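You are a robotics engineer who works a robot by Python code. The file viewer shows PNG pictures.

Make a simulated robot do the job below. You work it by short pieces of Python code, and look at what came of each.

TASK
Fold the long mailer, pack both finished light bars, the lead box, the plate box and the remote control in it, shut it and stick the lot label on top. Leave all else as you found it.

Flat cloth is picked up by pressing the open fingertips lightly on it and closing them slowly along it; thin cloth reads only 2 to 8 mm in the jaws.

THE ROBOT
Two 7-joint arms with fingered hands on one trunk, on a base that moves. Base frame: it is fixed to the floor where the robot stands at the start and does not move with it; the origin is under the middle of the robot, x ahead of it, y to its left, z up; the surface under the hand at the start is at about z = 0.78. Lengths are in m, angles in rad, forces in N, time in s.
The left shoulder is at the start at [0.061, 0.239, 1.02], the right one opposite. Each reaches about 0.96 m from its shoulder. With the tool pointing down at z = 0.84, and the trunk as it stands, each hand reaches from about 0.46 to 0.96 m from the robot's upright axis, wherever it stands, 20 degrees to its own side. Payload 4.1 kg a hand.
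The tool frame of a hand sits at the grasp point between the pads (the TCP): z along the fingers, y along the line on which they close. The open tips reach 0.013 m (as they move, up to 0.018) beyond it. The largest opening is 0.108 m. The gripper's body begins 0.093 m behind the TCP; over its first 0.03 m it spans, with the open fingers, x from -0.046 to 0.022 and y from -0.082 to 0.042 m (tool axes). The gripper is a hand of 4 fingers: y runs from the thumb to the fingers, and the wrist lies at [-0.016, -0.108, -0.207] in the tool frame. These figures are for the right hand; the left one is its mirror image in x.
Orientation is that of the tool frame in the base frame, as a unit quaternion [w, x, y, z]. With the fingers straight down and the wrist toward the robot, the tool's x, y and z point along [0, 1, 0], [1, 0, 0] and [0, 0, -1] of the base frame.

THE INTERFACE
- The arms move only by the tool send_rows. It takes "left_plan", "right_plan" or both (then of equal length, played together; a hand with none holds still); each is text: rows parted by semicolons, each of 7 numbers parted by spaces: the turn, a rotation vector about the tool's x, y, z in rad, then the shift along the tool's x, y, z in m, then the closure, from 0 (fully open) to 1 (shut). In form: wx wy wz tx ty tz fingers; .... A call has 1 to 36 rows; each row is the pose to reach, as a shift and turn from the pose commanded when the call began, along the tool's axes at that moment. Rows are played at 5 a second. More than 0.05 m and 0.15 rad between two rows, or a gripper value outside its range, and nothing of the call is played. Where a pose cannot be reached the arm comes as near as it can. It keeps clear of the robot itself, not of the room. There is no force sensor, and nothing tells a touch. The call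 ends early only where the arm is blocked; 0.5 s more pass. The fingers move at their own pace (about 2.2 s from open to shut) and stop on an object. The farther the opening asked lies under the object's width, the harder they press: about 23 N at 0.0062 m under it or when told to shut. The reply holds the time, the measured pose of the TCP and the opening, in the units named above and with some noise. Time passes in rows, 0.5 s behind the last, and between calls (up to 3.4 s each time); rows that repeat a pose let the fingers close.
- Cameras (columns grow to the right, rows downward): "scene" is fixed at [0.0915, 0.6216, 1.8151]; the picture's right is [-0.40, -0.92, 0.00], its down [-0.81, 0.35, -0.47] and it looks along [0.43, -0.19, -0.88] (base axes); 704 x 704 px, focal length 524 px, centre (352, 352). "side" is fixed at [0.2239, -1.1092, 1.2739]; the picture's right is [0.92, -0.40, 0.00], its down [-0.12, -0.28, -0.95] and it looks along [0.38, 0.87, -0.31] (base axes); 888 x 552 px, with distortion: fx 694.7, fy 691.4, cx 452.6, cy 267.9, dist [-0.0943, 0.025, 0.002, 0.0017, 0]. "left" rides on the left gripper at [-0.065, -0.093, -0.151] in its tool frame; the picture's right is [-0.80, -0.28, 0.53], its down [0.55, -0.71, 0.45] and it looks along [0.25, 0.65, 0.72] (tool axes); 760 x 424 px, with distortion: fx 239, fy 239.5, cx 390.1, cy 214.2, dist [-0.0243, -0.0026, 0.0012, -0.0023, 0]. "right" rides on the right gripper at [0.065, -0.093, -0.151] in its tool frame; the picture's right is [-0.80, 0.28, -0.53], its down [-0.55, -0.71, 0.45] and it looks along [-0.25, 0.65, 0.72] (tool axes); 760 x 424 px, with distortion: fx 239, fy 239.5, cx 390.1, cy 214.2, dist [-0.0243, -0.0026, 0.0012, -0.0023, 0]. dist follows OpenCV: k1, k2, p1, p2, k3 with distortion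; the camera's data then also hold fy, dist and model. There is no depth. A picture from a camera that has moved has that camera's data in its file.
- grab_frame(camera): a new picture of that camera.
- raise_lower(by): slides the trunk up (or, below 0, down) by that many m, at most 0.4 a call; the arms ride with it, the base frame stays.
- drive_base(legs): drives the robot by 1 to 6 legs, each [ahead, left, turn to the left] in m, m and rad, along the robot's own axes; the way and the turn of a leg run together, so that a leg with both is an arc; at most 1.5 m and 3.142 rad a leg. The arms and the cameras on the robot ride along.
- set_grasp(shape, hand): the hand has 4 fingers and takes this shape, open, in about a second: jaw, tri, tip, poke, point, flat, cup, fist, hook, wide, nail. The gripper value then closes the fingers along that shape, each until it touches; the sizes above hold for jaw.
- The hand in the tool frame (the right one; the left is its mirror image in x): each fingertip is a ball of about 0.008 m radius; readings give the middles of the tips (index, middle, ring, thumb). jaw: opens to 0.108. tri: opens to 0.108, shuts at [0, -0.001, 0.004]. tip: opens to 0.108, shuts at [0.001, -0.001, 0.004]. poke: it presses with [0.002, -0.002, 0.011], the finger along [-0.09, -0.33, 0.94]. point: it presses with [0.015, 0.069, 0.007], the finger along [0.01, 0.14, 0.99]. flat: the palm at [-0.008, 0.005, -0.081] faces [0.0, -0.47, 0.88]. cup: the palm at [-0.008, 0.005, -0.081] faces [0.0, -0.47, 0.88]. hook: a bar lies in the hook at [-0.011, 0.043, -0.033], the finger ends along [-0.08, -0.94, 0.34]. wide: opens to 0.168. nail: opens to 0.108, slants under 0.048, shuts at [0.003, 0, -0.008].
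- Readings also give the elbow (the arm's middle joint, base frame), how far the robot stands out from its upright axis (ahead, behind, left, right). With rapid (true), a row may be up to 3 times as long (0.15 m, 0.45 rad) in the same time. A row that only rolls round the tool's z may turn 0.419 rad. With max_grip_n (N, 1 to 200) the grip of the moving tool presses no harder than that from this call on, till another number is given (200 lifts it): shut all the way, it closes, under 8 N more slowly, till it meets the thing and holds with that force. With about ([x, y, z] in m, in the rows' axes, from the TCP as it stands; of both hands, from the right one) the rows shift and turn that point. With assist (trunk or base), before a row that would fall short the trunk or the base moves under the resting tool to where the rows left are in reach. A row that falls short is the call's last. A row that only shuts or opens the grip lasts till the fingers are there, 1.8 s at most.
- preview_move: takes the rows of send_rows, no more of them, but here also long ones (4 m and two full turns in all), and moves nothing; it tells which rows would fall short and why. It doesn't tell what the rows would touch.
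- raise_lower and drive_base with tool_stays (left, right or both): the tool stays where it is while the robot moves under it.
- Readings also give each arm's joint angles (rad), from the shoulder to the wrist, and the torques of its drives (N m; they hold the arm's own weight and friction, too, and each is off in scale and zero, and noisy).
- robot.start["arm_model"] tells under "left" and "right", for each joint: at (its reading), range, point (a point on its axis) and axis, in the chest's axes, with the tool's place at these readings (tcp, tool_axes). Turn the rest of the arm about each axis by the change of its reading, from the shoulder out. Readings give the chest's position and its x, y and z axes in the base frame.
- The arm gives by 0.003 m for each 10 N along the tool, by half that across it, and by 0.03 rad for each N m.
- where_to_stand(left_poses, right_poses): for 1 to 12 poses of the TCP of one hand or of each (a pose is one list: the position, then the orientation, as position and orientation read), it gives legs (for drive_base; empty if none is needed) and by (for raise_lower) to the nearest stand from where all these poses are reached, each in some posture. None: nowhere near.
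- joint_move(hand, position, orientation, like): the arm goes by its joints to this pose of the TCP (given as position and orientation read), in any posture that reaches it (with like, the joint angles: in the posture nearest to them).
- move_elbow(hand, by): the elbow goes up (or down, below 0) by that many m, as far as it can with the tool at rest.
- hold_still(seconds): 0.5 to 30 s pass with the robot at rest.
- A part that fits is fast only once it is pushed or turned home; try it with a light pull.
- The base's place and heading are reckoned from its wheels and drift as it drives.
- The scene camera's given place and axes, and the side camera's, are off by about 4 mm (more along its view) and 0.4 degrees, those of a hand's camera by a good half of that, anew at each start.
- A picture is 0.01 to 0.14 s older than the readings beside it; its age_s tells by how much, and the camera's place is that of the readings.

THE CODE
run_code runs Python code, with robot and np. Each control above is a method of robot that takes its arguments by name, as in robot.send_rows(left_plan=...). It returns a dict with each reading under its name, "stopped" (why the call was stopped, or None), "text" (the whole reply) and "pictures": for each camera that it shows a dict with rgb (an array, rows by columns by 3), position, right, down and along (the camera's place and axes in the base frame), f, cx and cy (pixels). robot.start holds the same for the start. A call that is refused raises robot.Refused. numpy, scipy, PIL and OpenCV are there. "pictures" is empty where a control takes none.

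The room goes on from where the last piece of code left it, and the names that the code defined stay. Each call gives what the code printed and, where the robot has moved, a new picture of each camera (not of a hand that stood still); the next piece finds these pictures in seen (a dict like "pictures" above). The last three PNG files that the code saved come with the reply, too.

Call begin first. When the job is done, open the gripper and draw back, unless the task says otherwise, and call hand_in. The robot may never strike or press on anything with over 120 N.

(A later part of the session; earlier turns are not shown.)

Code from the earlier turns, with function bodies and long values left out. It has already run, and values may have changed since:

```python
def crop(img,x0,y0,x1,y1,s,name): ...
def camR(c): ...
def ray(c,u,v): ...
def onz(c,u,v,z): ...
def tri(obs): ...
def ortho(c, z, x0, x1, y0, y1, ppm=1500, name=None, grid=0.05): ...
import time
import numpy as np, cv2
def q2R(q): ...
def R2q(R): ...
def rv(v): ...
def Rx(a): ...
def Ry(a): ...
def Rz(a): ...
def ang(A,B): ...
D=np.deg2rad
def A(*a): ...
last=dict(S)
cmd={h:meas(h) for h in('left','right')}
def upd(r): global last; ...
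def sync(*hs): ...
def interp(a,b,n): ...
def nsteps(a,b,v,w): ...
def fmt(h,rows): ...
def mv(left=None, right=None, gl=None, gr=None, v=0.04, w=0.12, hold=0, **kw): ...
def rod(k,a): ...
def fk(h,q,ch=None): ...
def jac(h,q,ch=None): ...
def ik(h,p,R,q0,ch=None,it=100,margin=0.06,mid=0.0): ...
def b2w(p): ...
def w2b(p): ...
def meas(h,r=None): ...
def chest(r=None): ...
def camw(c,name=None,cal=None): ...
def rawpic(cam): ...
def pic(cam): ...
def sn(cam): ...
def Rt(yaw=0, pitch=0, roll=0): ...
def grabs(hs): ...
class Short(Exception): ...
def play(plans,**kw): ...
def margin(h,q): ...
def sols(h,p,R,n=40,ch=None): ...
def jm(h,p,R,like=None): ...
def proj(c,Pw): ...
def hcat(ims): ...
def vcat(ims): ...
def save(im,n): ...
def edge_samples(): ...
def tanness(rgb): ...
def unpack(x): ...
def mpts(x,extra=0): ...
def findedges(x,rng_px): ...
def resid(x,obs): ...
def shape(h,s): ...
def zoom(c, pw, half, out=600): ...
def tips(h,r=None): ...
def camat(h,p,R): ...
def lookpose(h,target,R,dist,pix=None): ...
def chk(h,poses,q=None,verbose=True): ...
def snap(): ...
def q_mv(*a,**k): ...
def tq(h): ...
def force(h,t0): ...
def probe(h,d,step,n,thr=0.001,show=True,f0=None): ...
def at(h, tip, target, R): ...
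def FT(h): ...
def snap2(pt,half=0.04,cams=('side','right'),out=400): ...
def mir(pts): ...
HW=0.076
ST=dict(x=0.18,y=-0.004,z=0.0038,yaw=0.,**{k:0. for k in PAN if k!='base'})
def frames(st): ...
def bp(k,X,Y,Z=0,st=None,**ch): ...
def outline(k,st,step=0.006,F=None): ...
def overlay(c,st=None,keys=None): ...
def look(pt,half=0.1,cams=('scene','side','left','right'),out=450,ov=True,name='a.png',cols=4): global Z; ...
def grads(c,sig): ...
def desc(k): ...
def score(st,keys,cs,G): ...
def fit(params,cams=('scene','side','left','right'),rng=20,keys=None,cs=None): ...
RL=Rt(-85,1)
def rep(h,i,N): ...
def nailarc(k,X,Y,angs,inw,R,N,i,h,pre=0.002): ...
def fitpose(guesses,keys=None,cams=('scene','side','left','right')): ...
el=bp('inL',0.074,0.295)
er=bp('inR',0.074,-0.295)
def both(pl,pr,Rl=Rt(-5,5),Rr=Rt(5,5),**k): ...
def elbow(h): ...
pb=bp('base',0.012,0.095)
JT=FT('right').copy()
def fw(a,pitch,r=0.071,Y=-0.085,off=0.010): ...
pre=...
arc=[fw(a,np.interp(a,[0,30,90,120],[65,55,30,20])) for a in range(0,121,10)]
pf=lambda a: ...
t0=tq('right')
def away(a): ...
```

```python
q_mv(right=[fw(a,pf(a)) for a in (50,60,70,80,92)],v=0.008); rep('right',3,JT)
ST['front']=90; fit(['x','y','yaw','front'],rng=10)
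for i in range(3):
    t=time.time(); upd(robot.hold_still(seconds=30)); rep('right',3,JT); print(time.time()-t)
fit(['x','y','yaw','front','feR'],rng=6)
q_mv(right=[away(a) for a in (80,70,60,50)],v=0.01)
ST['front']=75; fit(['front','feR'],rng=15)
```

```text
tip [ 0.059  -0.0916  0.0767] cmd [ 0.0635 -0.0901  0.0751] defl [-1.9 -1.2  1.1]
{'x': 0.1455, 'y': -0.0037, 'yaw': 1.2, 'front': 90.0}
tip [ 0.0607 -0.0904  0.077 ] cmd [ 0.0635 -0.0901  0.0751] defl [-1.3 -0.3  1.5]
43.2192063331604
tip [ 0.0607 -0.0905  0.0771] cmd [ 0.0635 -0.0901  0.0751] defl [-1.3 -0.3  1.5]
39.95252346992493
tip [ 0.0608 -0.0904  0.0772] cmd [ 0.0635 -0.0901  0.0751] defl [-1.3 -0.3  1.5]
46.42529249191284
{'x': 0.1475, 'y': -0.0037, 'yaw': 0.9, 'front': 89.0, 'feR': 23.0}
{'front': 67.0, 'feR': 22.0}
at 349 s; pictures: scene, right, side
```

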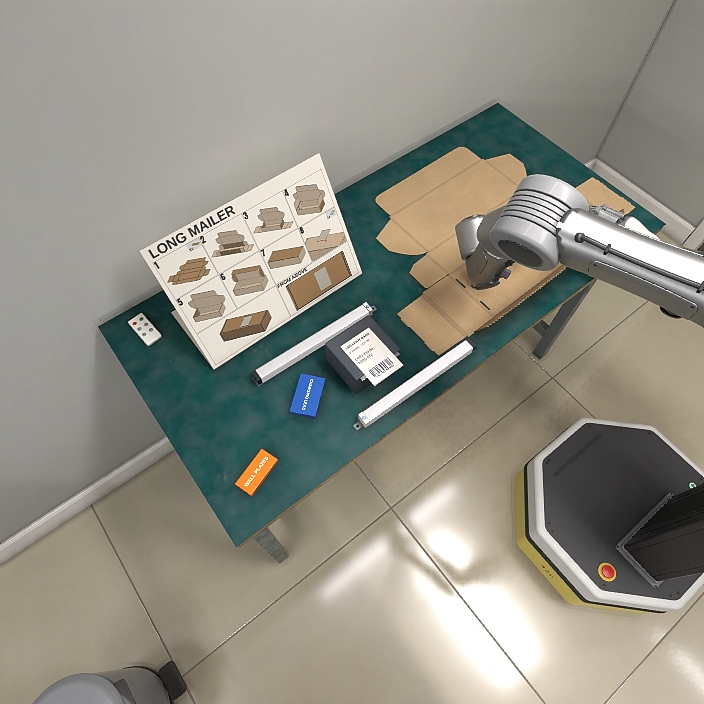

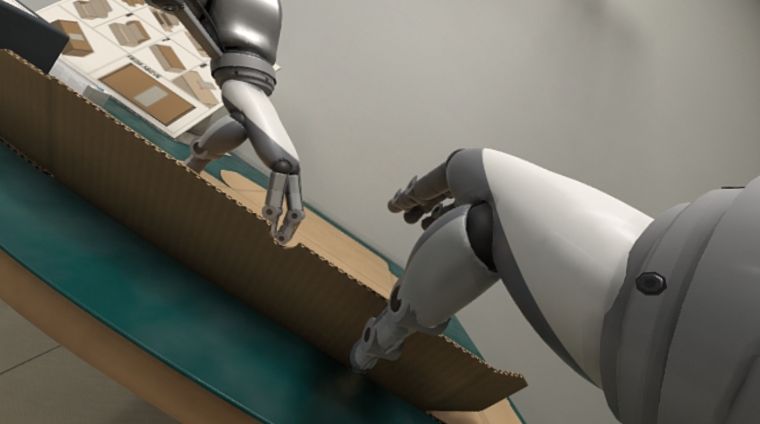

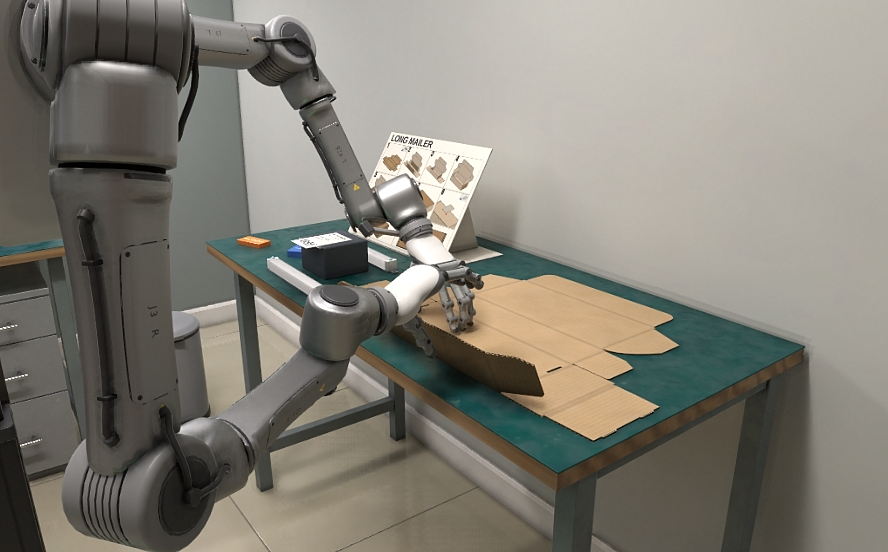

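```python
def holdL(X,Y,R=None,press=0.010,z0=0.0155):
    R=RL if R is None else R
    p=bp('base',X,Y); p[2]=0
    q_mv(left=[(p+[0,0,0.045],R),(p+[0,0,z0+0.003],R)]); q_mv(left=(p+[0,0,z0-press],R),v=0.003)
    print('hold err',np.round((meas('left')[0]-cmd['left'][0])*1000,1))
q_mv(left=(cmd['left'][0]+[0,0,0.04],None),right=[at('right',JT[3],(0.0,-0.10,0.07),Rt(5,35)),(A(0.04,-0.18,0.15),Rt(0,23))])
holdL(0.022,0.015)
fit(['x','y','yaw','front','feR'],rng=5)
def pw(a,r=0.062,Y=-0.176): return (bp('front',-HW-r,Y,-0.001,front=a),Rt(ST['yaw'],90-a))
q_mv(right=pw(67,0.11),gr=0.5,hold=2)
chk('right',[pw(a) for a in(67,90,122)])
q_mv(right=pw(67),v=0.01)
mv(gr=1.0,hold=2,max_grip_n=15)
print(FT('right'))
fit(['front','feR'],rng=25)
look(bp('base',-0.076,-0.18,0.04),0.09)
```

```text
hold err [-0.1 -2.4  8.5]
{'x': 0.1487, 'y': -0.0014, 'yaw': 1.0, 'front': 65.0, 'feR': 24.0}
right ok, least margin 0.3 end [ 0.63  0.5  -0.72  1.67  0.74 -1.71  0.84] elbow [-0.15 -0.39  0.24]
right at [ 0.0499 -0.1801  0.0598] err mm [-0.6 -1.  -0.7] ang 0.002 gap 0.0002
[[ 0.0091  0.0023  0.0041]
 [-0.0097  0.0024  0.0038]
 [-0.0277  0.0063 -0.0003]
 [ 0.0003 -0.0122  0.0029]]
{'front': 62.0, 'feR': 12.0}
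at 360 s; pictures: scene, right, left, side, a.png
```

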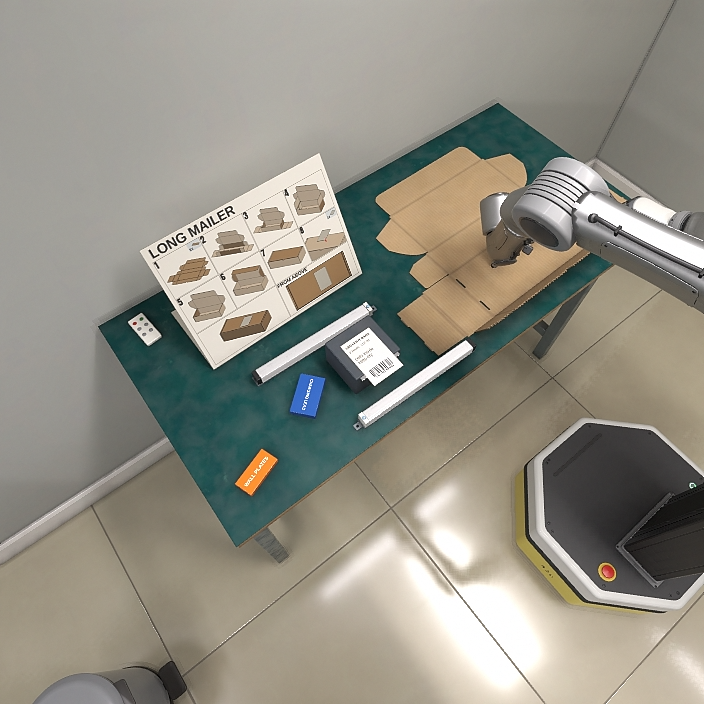

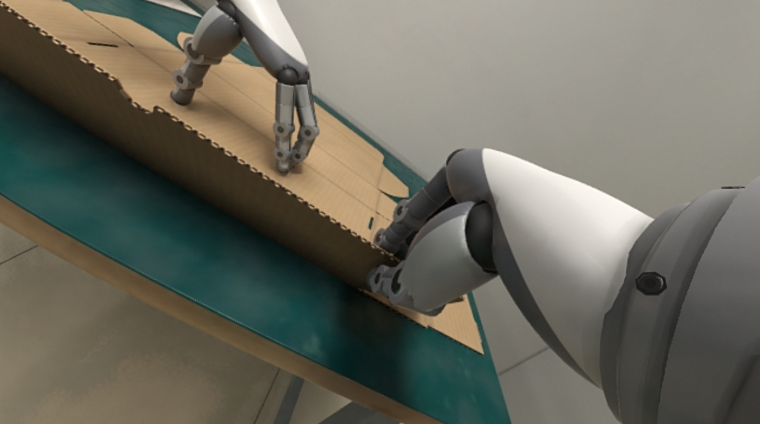

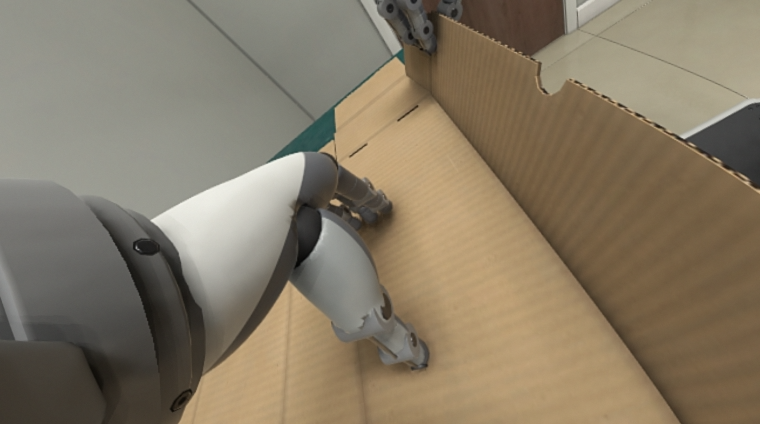

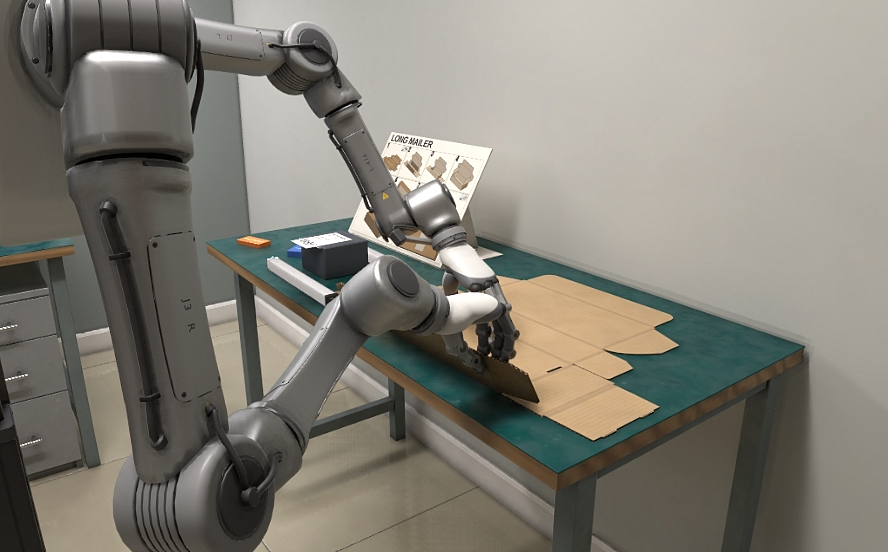

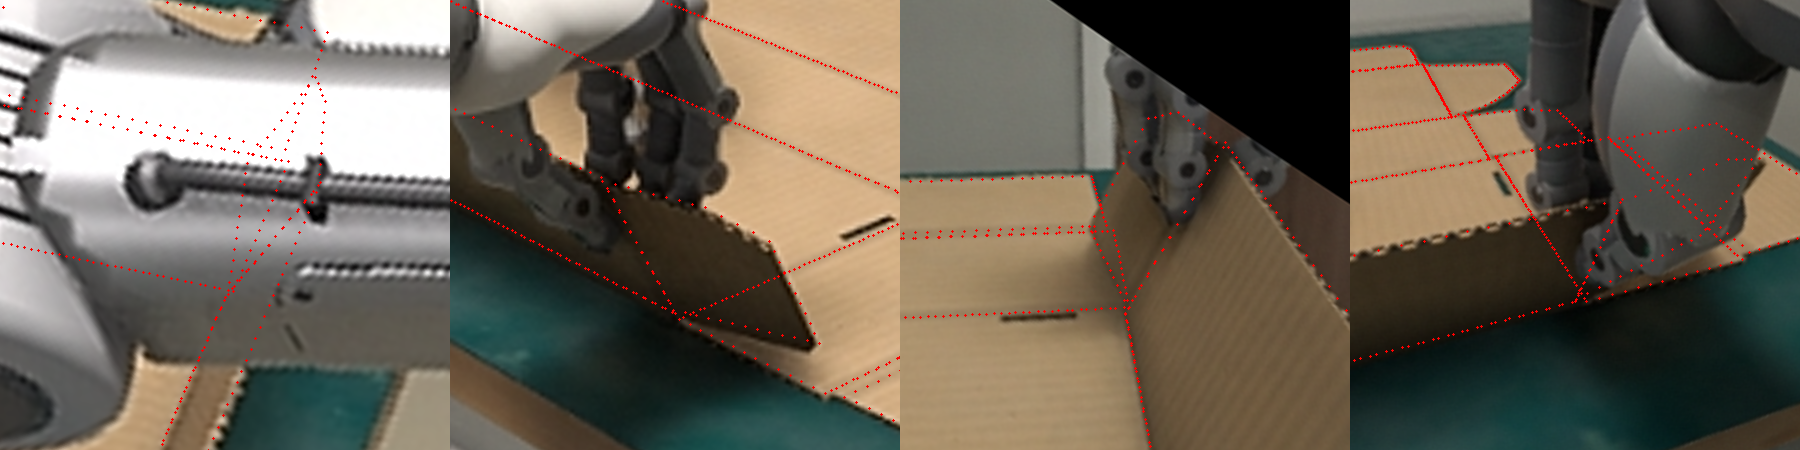

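```python
def pw(a,r=0.062,Y=-0.176,tw=10,n=0.004): return (bp('front',-HW-r,Y,n,front=a),Rt(ST['yaw'],90-a)@Rz(D(tw)))
print(pw(90)[1][:,0])
q_mv(right=[pw(a,tw=t) for a,t in((70,2),(78,6),(85,10),(90,12))],v=0.006)
ST['front']=88; fit(['x','y','yaw','front','feR'],rng=12); print(FT('right'))
q_mv(right=[pw(a,tw=12) for a in(95,100,105)],v=0.006)
ST['front']=103; fit(['x','y','yaw','front','feR'],rng=12); print(FT('right'))
look(bp('base',-0.076,-0.18,0.04),0.09,('side','left','right'))
```

```text
[0.1571 0.9876 0.    ]
{'x': 0.1493, 'y': -0.0032, 'yaw': 0.8, 'front': 89.0, 'feR': 0.0}
[[ 0.0084 -0.0007  0.0039]
 [-0.0097  0.0024  0.0038]
 [-0.0266  0.0057 -0.0013]
 [-0.0004 -0.0128  0.0032]]
{'x': 0.1481, 'y': -0.0038, 'yaw': 1.1, 'front': 100.0, 'feR': -4.0}
[[ 0.0084 -0.0007  0.0039]
 [-0.0097  0.0024  0.0038]
 [-0.0266  0.0057 -0.0013]
 [-0.0004 -0.0128  0.0032]]
at 363 s; pictures: scene, right, side, a.png
```

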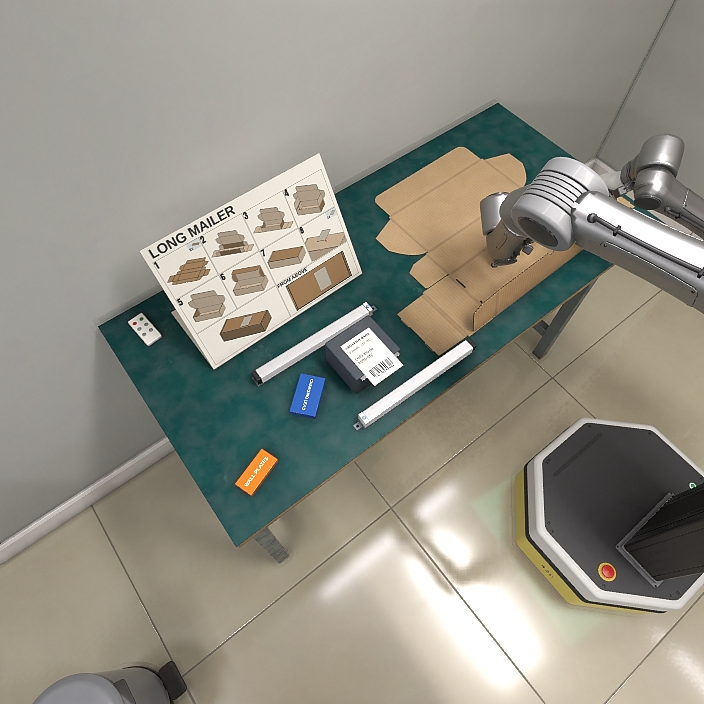

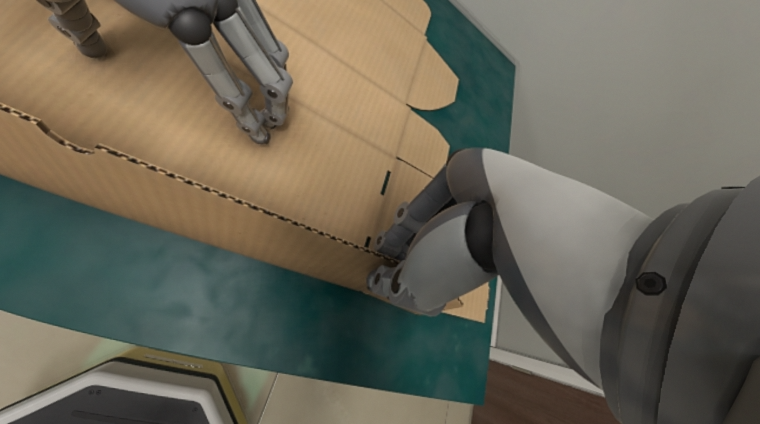

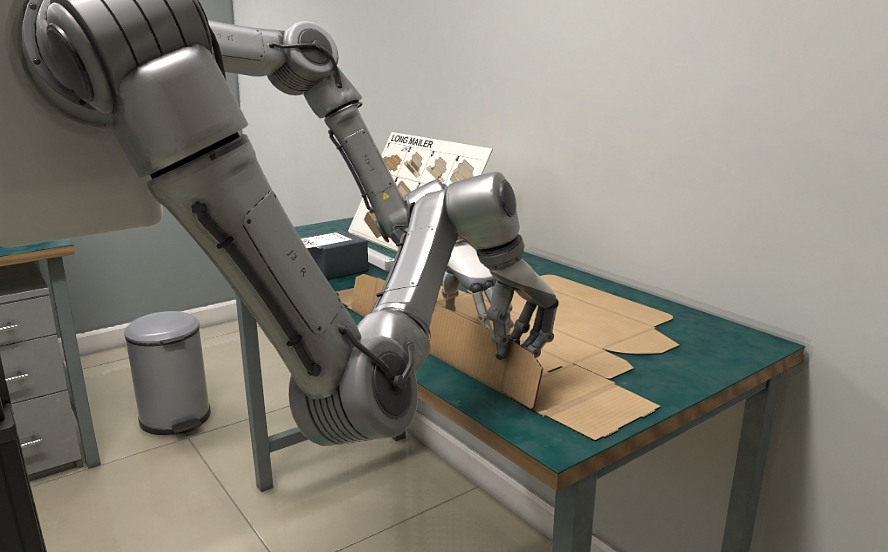

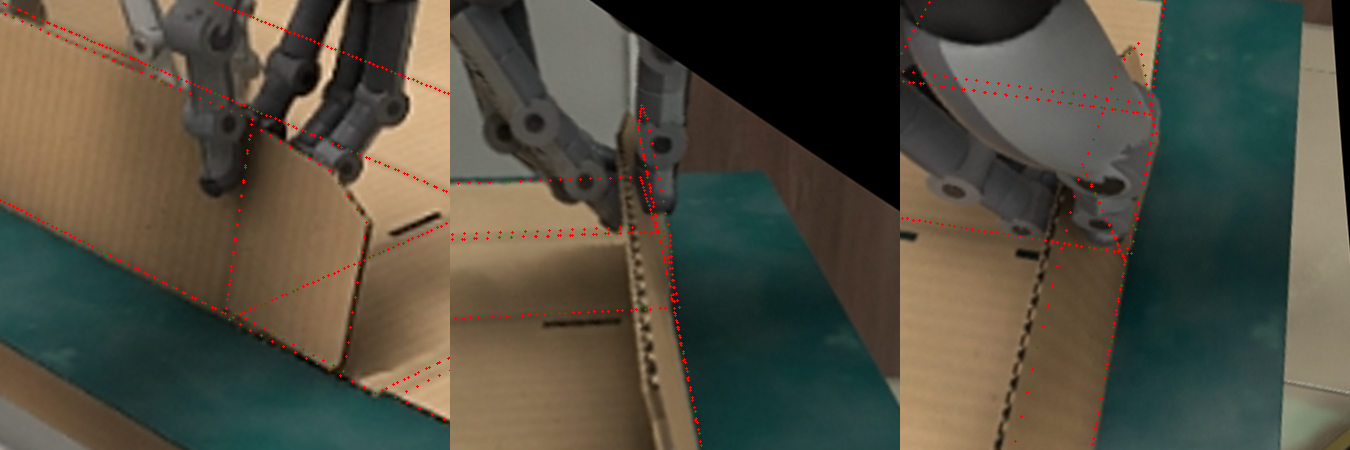

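```python
q_mv(right=[pw(a,tw=11) for a in(110,115,120)],v=0.006)
ST['front']=118; fit(['front','feR'],rng=8)
upd(robot.hold_still(seconds=25)); fit(['x','y','yaw','front','feR'],rng=5)
look(bp('base',-0.076,-0.12,0.04),0.09,('side','left','right'),name='a.png')
q_mv(right=[pw(a,tw=t) for a,t in((110,10),(100,8),(90,4))],v=0.008)
q_mv(gr=0.5,hold=2)
q_mv(right=pw(90,0.13,tw=0))
ST['front']=89; fit(['x','y','yaw','front','feR'],rng=15)
look(bp('base',-0.076,-0.12,0.04),0.09,('side','left','right'),name='b.png')
```

```text
{'front': 117.0, 'feR': -6.0}
{'x': 0.1486, 'y': -0.0044, 'yaw': 1.2, 'front': 119.0, 'feR': -11.0}
{'x': 0.1503, 'y': -0.0013, 'yaw': 1.3, 'front': 89.0, 'feR': -2.0}
at 394 s; pictures: scene, right, side, a.png, b.png
```

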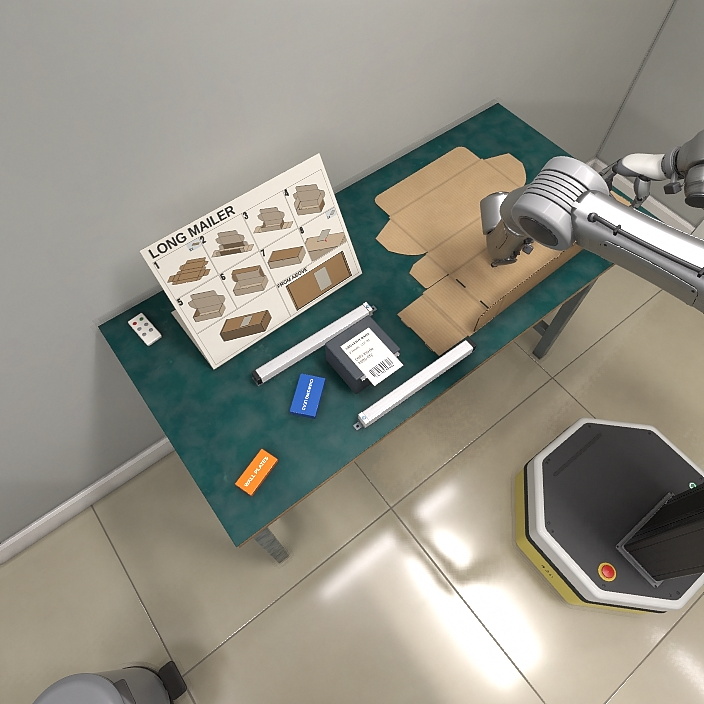

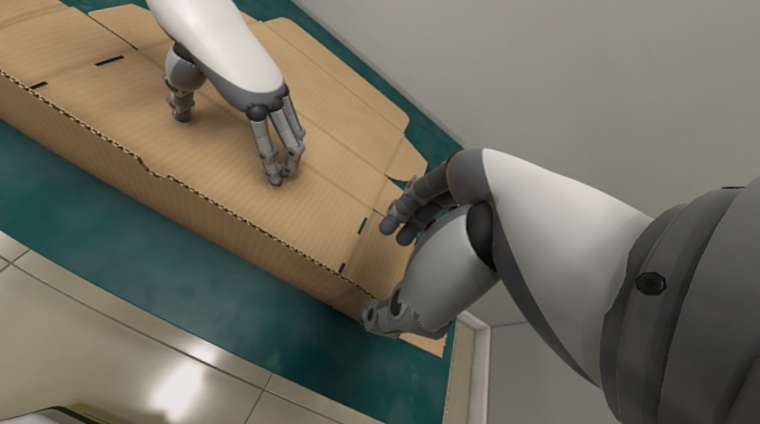

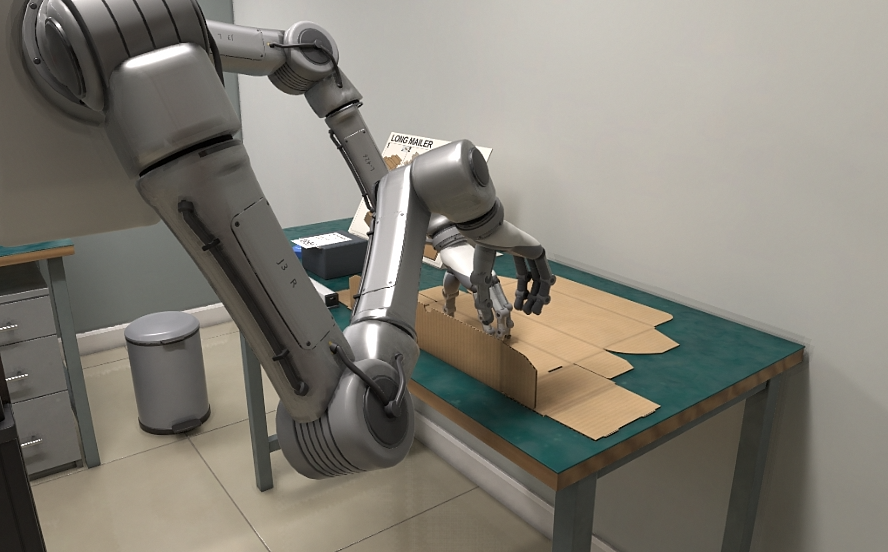

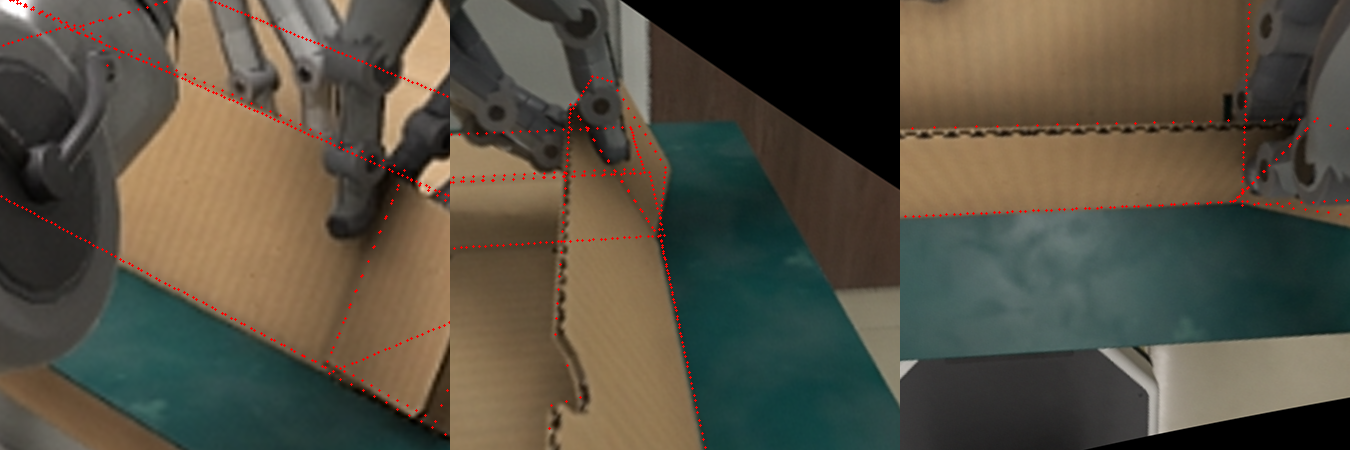

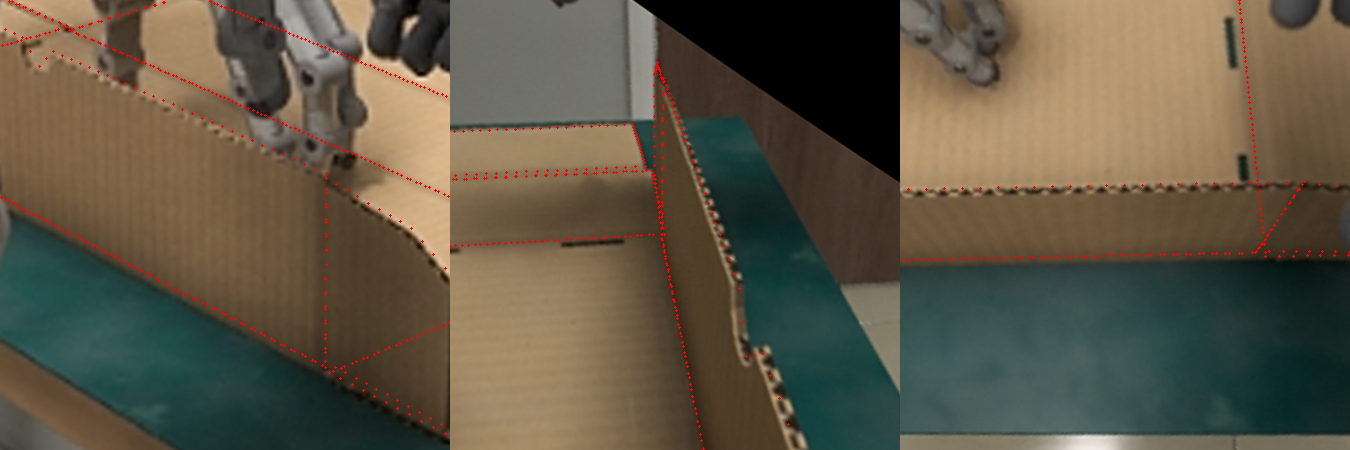

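```python
def Rb(): return Rz(D(ST['yaw']))
def pinchfront(Y,r=0.058,n=0.0): return (bp('front',-HW-r,Y,n-0.001),Rt(ST['yaw'],0))
q_mv(left=(cmd['left'][0]+[0,0,0.12],None),right=(A(0.10,-0.42,0.20),Rt(20,10)))
q_mv(left=pinchfront(-0.04,0.12),gl=0.5,hold=1)
q_mv(left=pinchfront(-0.04),v=0.015)
mv(gl=1.0,hold=2,max_grip_n=20); print(FT('left'))
fit(['x','y','yaw','front'],rng=8)
def carry(hs,tx,ty,tyaw,n=None,v=0.012,dz=0):
    # move the held box so that its model pose becomes (tx,ty,tyaw)
    c0=A(ST['x'],ST['y'],0); dy=D(tyaw-ST['yaw']); d=A(tx,ty,0)-c0
    n=n or max(2,int(np.linalg.norm(d)/0.03+abs(dy)/0.15)); kw={}
    for h in hs:
        p,R=cmd[h]; kw[h]=[(c0+d*f+Rz(dy*f)@(p-c0)+A(0,0,dz),Rz(dy*f)@R) for f in np.linspace(0,1,n+1)[1:]]
    q_mv(**kw,v=v,w=0.05); ST.update(x=tx,y=ty,yaw=tyaw)
carry(['left'],0.14,-0.10,-5); carry(['left'],0.11,-0.19,-15)
fitpose([dict(x=ST['x']+a,y=ST['y']+b,yaw=ST['yaw']+d) for a in(-.01,0,.01) for b in(-.01,0,.01,.02) for d in(-2,0,2,4,6,9)])
look(bp('base',0.05,-0.05),0.42,('scene','side'),out=600)
```

```text
left at [ 0.0746 -0.0435  0.0637] err mm [ 1.3 -0.4  1.9] ang 0.005 gap 0.0
[[-0.0107  0.0017  0.0044]
 [ 0.0093  0.004   0.0034]
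 [ 0.0279  0.0027  0.0009]
 [-0.0009 -0.0113  0.0023]]
{'x': 0.1462, 'y': -0.0042, 'yaw': 1.5, 'front': 89.0}
{'x': 0.1053, 'y': -0.1724, 'yaw': -3.1}
at 410 s; pictures: scene, right, left, side, a.png
```

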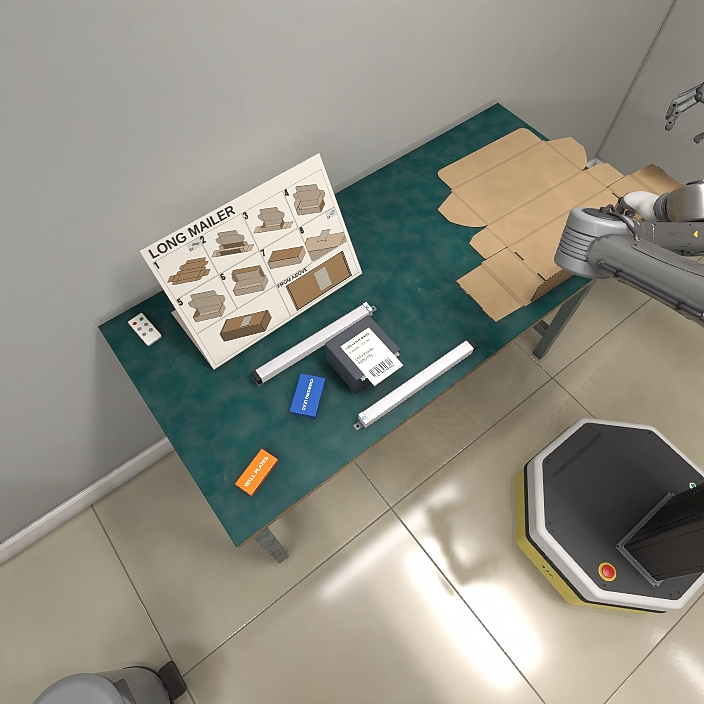

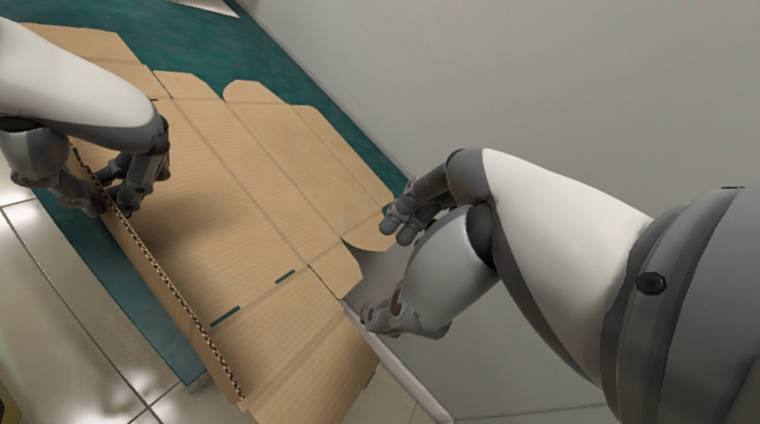

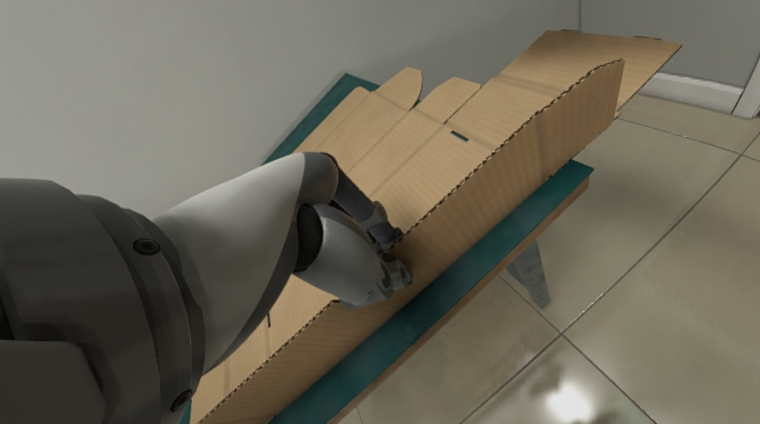

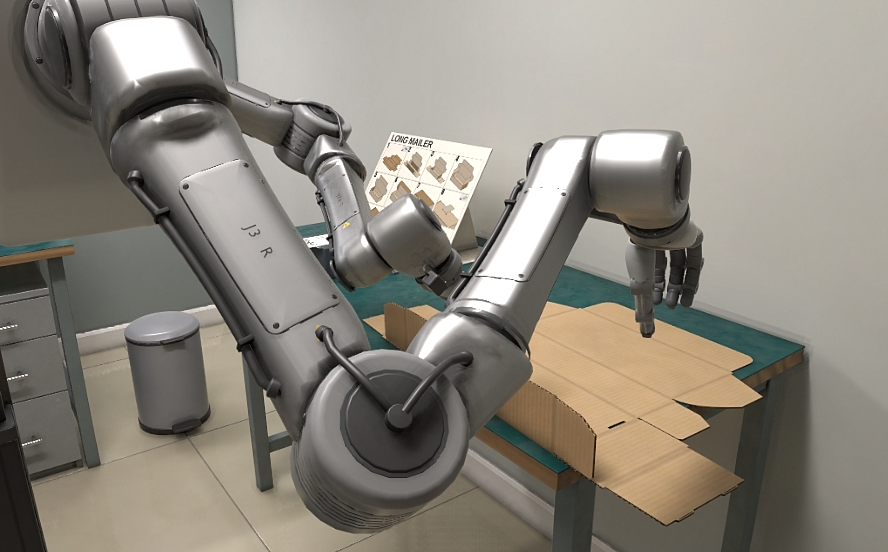

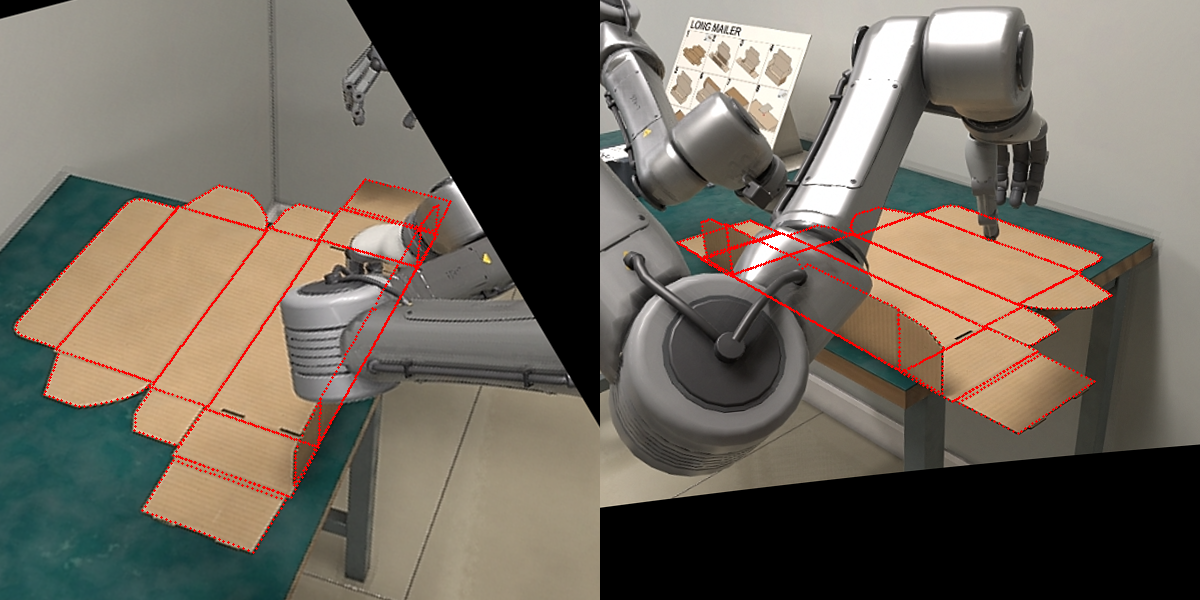

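```python
RH90=np.array([[0,0,1],[1,0,0],[0,1,0.]]).T
RING=A(-0.028,0.040,0.0)
def bw(a,b,psi=0,r=0.070,Y=-0.163,off=0.010,st=None):
    st=st or ST
    R=Rz(D(st['yaw']-psi))@rod(A(0,-1,0),D(b-90))@RH90
    return at('right',RING,bp('back',HW+r,Y,-off,st=st,back=a),R)
for yaw,yc in((-3,-0.215),(-15,-0.19)):
  st={**ST,'yaw':yaw,'y':yc}
  for dz in(0,-0.12,-0.24):
    cp,cR=chest(); ch=(cp+[0,0,dz],cR)
    for psi in(0,15):
        out=[]
        for q0 in sols('right',*bw(0,-5,psi,st=st),8,ch)[:2]:
            q=q0; w=margin('right',q); ok=True
            for a in range(0,121,10):
                q,e,an=ik('right',*bw(a,np.interp(a,[0,120],[-5,90]),psi,st=st),q,ch,it=40,mid=0.05); w=min(w,margin('right',q)); ok&=e<0.002
            out.append((np.round(q0,1),ok,round(w,2)))
        print(yaw,dz,psi,out)
print(last['right_joint angles'])
```

```text
-3 0 0 []
-3 0 15 []
-3 -0.12 0 []
-3 -0.12 15 [(array([ 1.1,  0.8, -2.5,  0.3,  0.7,  1.4, -2.1]), np.False_, np.float64(0.06))]
-3 -0.24 0 []
-3 -0.24 15 [(array([ 1.1,  1. , -1.5,  0.7, -0.3,  1.3, -1.8]), np.True_, np.float64(0.24)), (array([ 0.9,  1. , -0.7,  1. ,  2.1, -1.4,  1.9]), np.True_, np.float64(0.45))]
-15 0 0 []
-15 0 15 [(array([ 0.6,  0.7, -0.4,  0.8,  1.8, -1.2,  1.7]), np.True_, np.float64(0.67)), (array([ 1. ,  0.4,  1.8,  0.4, -0.3, -1.6,  1.2]), np.True_, np.float64(0.11))]
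-15 -0.12 0 [(array([ 0.7,  0.8, -0.4,  0.9,  1.8, -1.5,  1.7]), np.True_, np.float64(0.52)), (array([ 0.8,  0.8, -0.7,  0.4, -1. ,  1.5, -1.9]), np.False_, np.float64(0.06))]
-15 -0.12 15 [(array([ 0.7,  1.1, -1.2,  0.9, -0.4,  1. , -1.7]), np.True_, np.float64(0.06)), (array([ 0.5,  0.8, -0.3,  0.8, -1.3,  1.3, -1.5]), np.True_, np.float64(0.06))]
-15 -0.24 0 [(array([ 1.1,  1.2, -1.5,  0.9, -0.3,  1.3, -1.8]), np.True_, np.float64(0.25)), (array([ 0.8,  1. , -0.9,  0.8, -0.8,  1.4, -1.6]), np.True_, np.float64(0.27))]
-15 -0.24 15 [(array([ 1. ,  1.3, -1.5,  1.2, -0.2,  0.9, -1.7]), np.True_, np.float64(0.49)), (array([ 0.8,  1.2, -1. ,  1.1, -0.6,  1. , -1.5]), np.True_, np.float64(0.49))]
[0.091, 0.813, 0.058, 2.128, 0.887, -1.236, 0.075]
at 410 s; pictures: none, as the robot has not moved
```

```python
def fitnear(dxy=0.01,yaws=(-3,0,3),keys=None):
    fitpose([dict(x=ST['x']+a,y=ST['y']+b,yaw=ST['yaw']+d) for a in(-dxy,0,dxy) for b in(-dxy,0,dxy) for d in yaws],keys)
carry(['left'],0.112,-0.187,-15,v=0.006); fitnear(0.008,(-2,0,2,4,6,8,10))
print(bp('back',0.159,-0.18),bp('base',0.076,-0.184),bp('base',-0.076,-0.184),FT('left'))
```

```text
{'x': 0.1054, 'y': -0.1709, 'yaw': -3.7}
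[ 0.2526 -0.3607  0.0038] [ 0.1695 -0.3594  0.0038] [ 0.0178 -0.3496  0.0038] [[-0.0109  0.0069  0.0059]
 [ 0.0094  0.0026  0.0026]
 [ 0.0279 -0.0032 -0.0023]
 [-0.001  -0.0094  0.0032]]
at 411 s; pictures: scene, left, side
```

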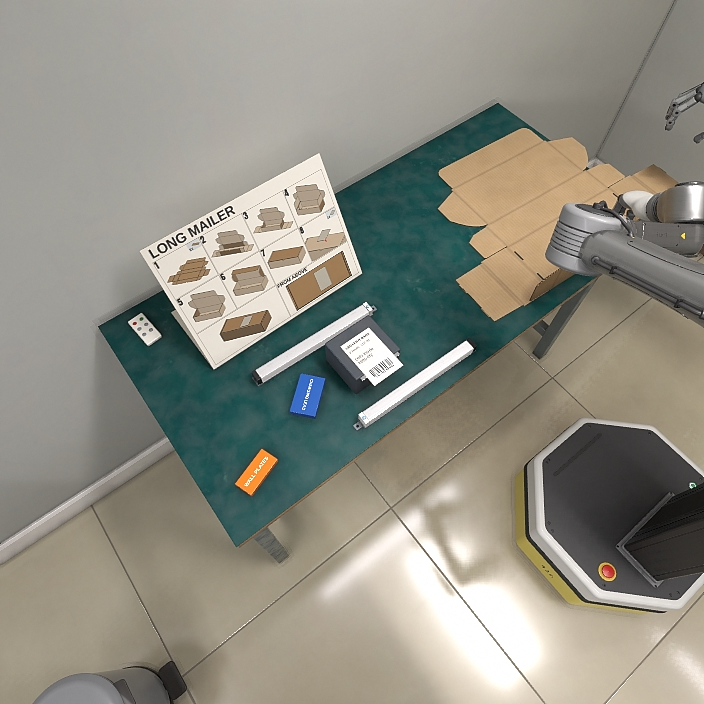

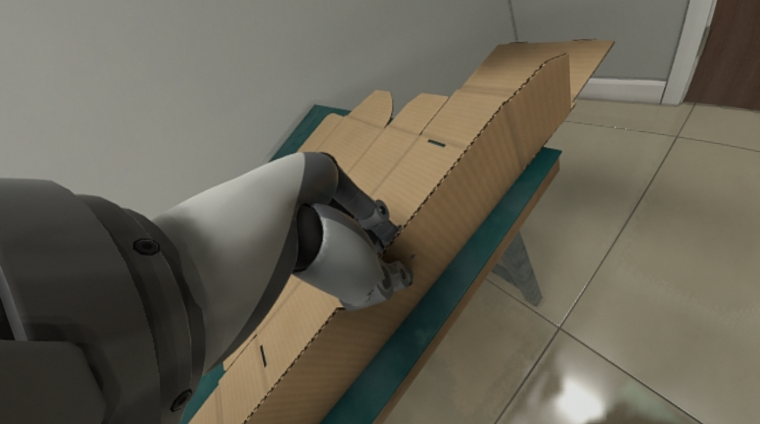

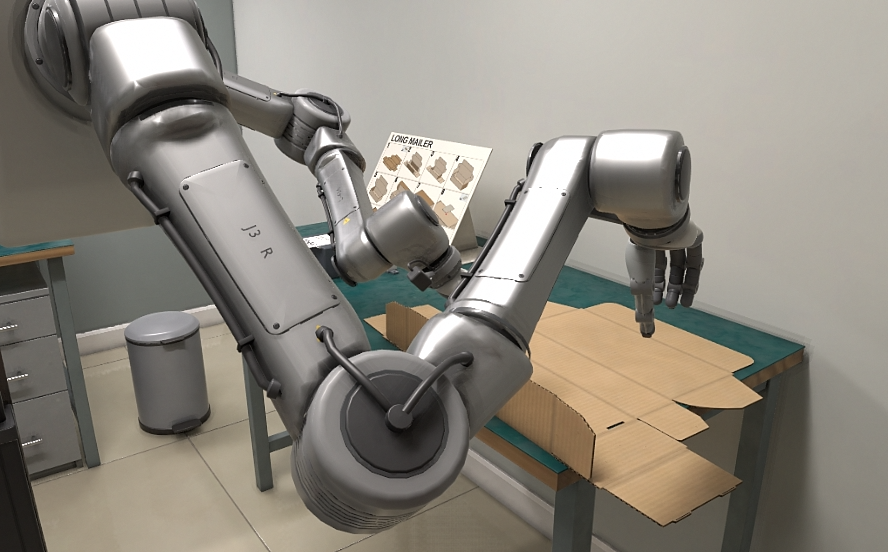

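```python
q_mv(left=(cmd['left'][0],Rt(ST['yaw'])),gl=1.0); q_mv(gl=0.5,hold=1)
q_mv(left=(cmd['left'][0]+[0,0,0.06],None))
fitnear(0.005,(-2,0,2))
q_mv(left=pinchfront(0.11,0.12),right=[(A(0.05,-0.36,0.17),Rt(0,0)),pinchfront(-0.12,0.12)])
q_mv(left=pinchfront(0.11),right=pinchfront(-0.12),v=0.015)
q_mv(gl=1.0,gr=1.0,hold=2,max_grip_n=20)
carry(['left','right'],0.115,-0.187,-15,v=0.006); fitnear(0.008,(-2,0,2,4,6))
print(bp('back',0.159,-0.18),bp('base',0.076,-0.184),bp('base',-0.076,-0.184))
```

```text
{'x': 0.1037, 'y': -0.1728, 'yaw': -4.0}
{'x': 0.1114, 'y': -0.1842, 'yaw': -14.3}
[ 0.221  -0.3978  0.0038] [ 0.1396 -0.3812  0.0038] [-0.0077 -0.3437  0.0038]
at 425 s; pictures: scene, right, left, side
```

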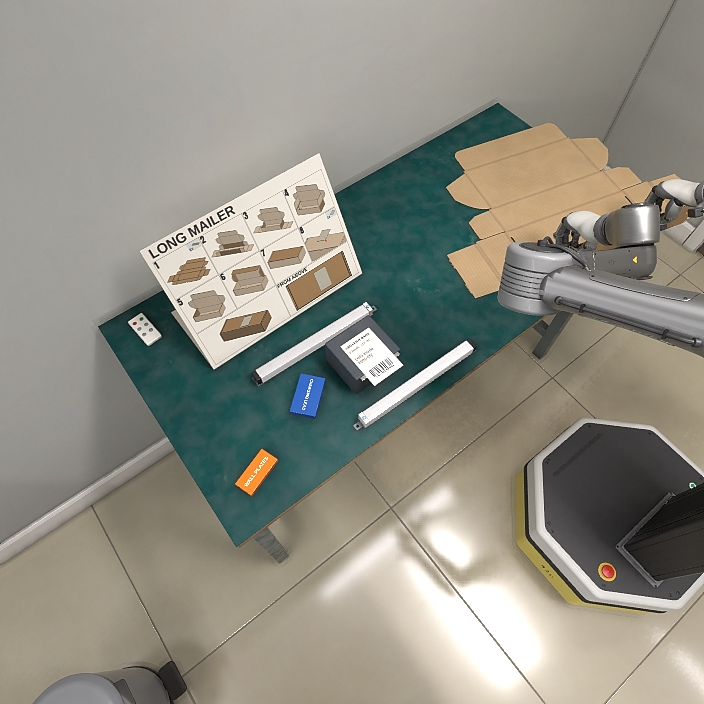

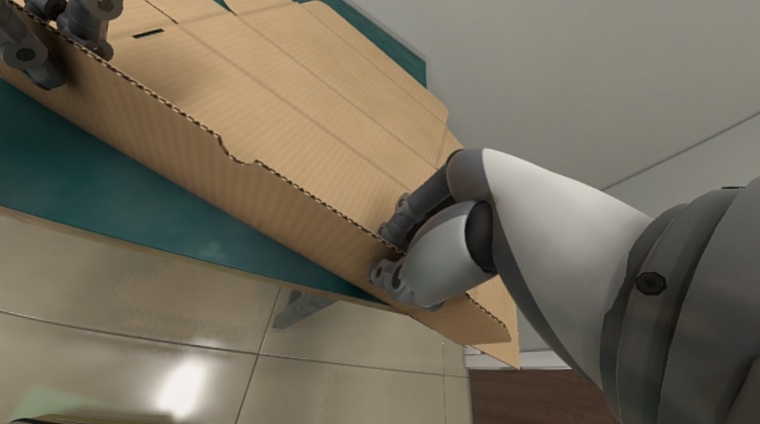

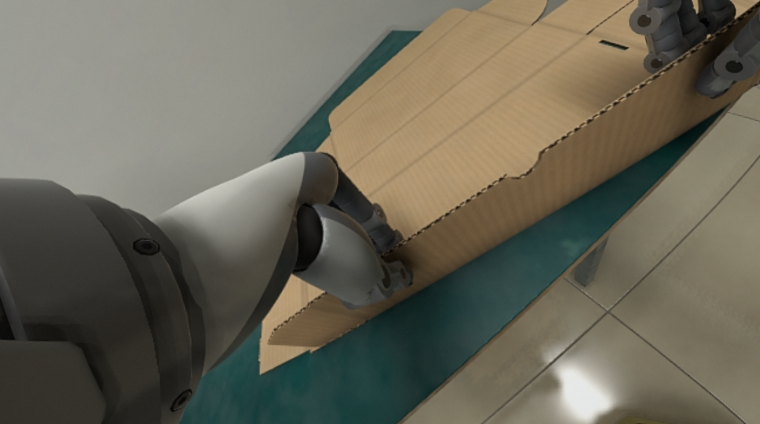

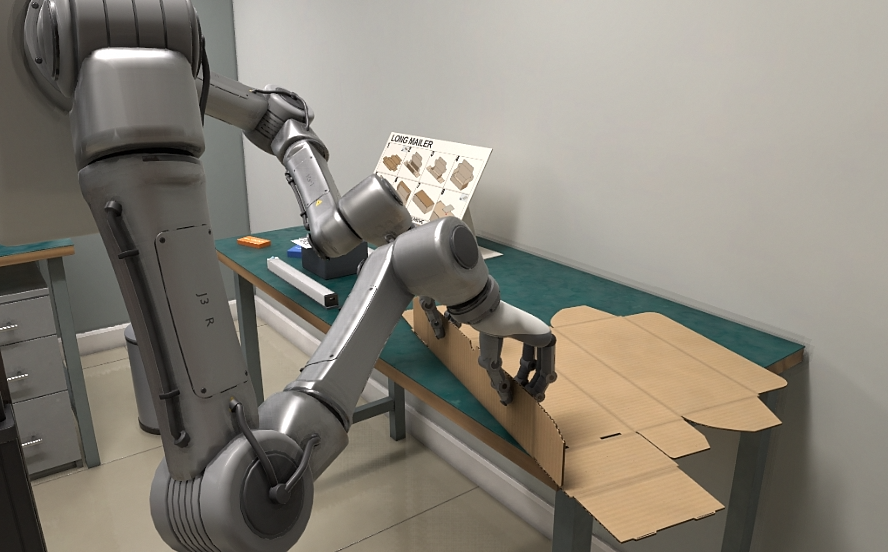

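```python
carry(['left','right'],0.122,-0.194,-15,v=0.006)
q_mv(gl=0.4,gr=0.4,hold=1)
q_mv(left=(cmd['left'][0]+[0,0,0.08],None),right=(cmd['right'][0]+[0,0,0.09],None))
fitnear(0.005,(-1,0,1)); fit(['front'],rng=6)
q_mv(right=(A(0.05,-0.50,0.20),Rt(20,15)),gl=0.0)
def trunk(by,stay='both'):
    r=upd(robot.raise_lower(by=by,tool_stays=stay)); sync(); print('trunk',r['stopped'],chest()[0],r['trunk travel left (down, up)'])
trunk(-0.12)
Rh=Rt(ST['yaw'],-3)
p=bp('base',-0.066,-0.055); p[2]=0
chk('left',[(p+[0,0,0.13],Rh),(p+[0,0,0.01],Rh)])
q_mv(left=[(p+[0,0,0.13],Rh),(p+[0,0,0.03],Rh)]); JL=FT('left').copy()
q_mv(left=(p+[0,0,0.02],Rh)); mv(left=(p+[0,0,0.009],Rh),v=0.003); print(tips('left'),FT('left')-JL)
fit(['x','y','yaw','front'],rng=6)
pre=bw(0,-5,12,Y=-0.30,off=0.022)
chk('right',[(A(0.05,-0.56,0.12),interp((np.zeros(3),cmd['right'][1]),(np.zeros(3),pre[1]),2)[0][1]),pre,bw(0,-5,12,Y=-0.168,off=0.022)]+[bw(a,np.interp(a,[0,120],[-5,90]),12) for a in range(0,121,15)])
print(pre,np.rad2deg(ang(pre[1],cmd['right'][1])),last['right_joint angles'])
```

```text
{'x': 0.121, 'y': -0.1937, 'yaw': -15.1}
{'front': 90.0}
trunk None [-0.4686 -0.0067  0.3857] [-0.667, 0.273]
left ok, least margin 0.41 end [ 1.39  0.1  -1.68  1.68  0.68 -1.33  1.84] elbow [-0.02  0.14  0.31]
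left at [ 0.0443 -0.2285  0.0164] err mm [1.4 1.  7.4] ang 0.038 gap 0.1029
[[ 0.1018 -0.2538  0.0121]
 [ 0.106  -0.2346  0.0121]
 [ 0.111  -0.217   0.0162]
 [-0.0129 -0.2058  0.0154]] [[ 0.      0.      0.    ]
 [ 0.0004 -0.0009  0.    ]
 [ 0.      0.      0.    ]
 [ 0.      0.      0.    ]]
{'x': 0.1207, 'y': -0.1943, 'yaw': -15.0, 'front': 90.0}
right unreachable at [ 0.212  -0.5362  0.0192] 0.009360444736648314 0.005295847704099315 [ 0.7644  0.8388 -0.0259  0.4779  1.59   -1.6072  1.5318]
(array([ 0.212 , -0.5362,  0.0192]), array([[ 0.8876, -0.0777,  0.454 ],
       [-0.4523,  0.0396,  0.891 ],
       [-0.0872, -0.9962,  0.    ]])) 157.66324761151267 [-0.056, 1.044, 0.422, 2.182, 1.265, -1.232, 0.026]
at 437 s; pictures: scene, right, left, side
```

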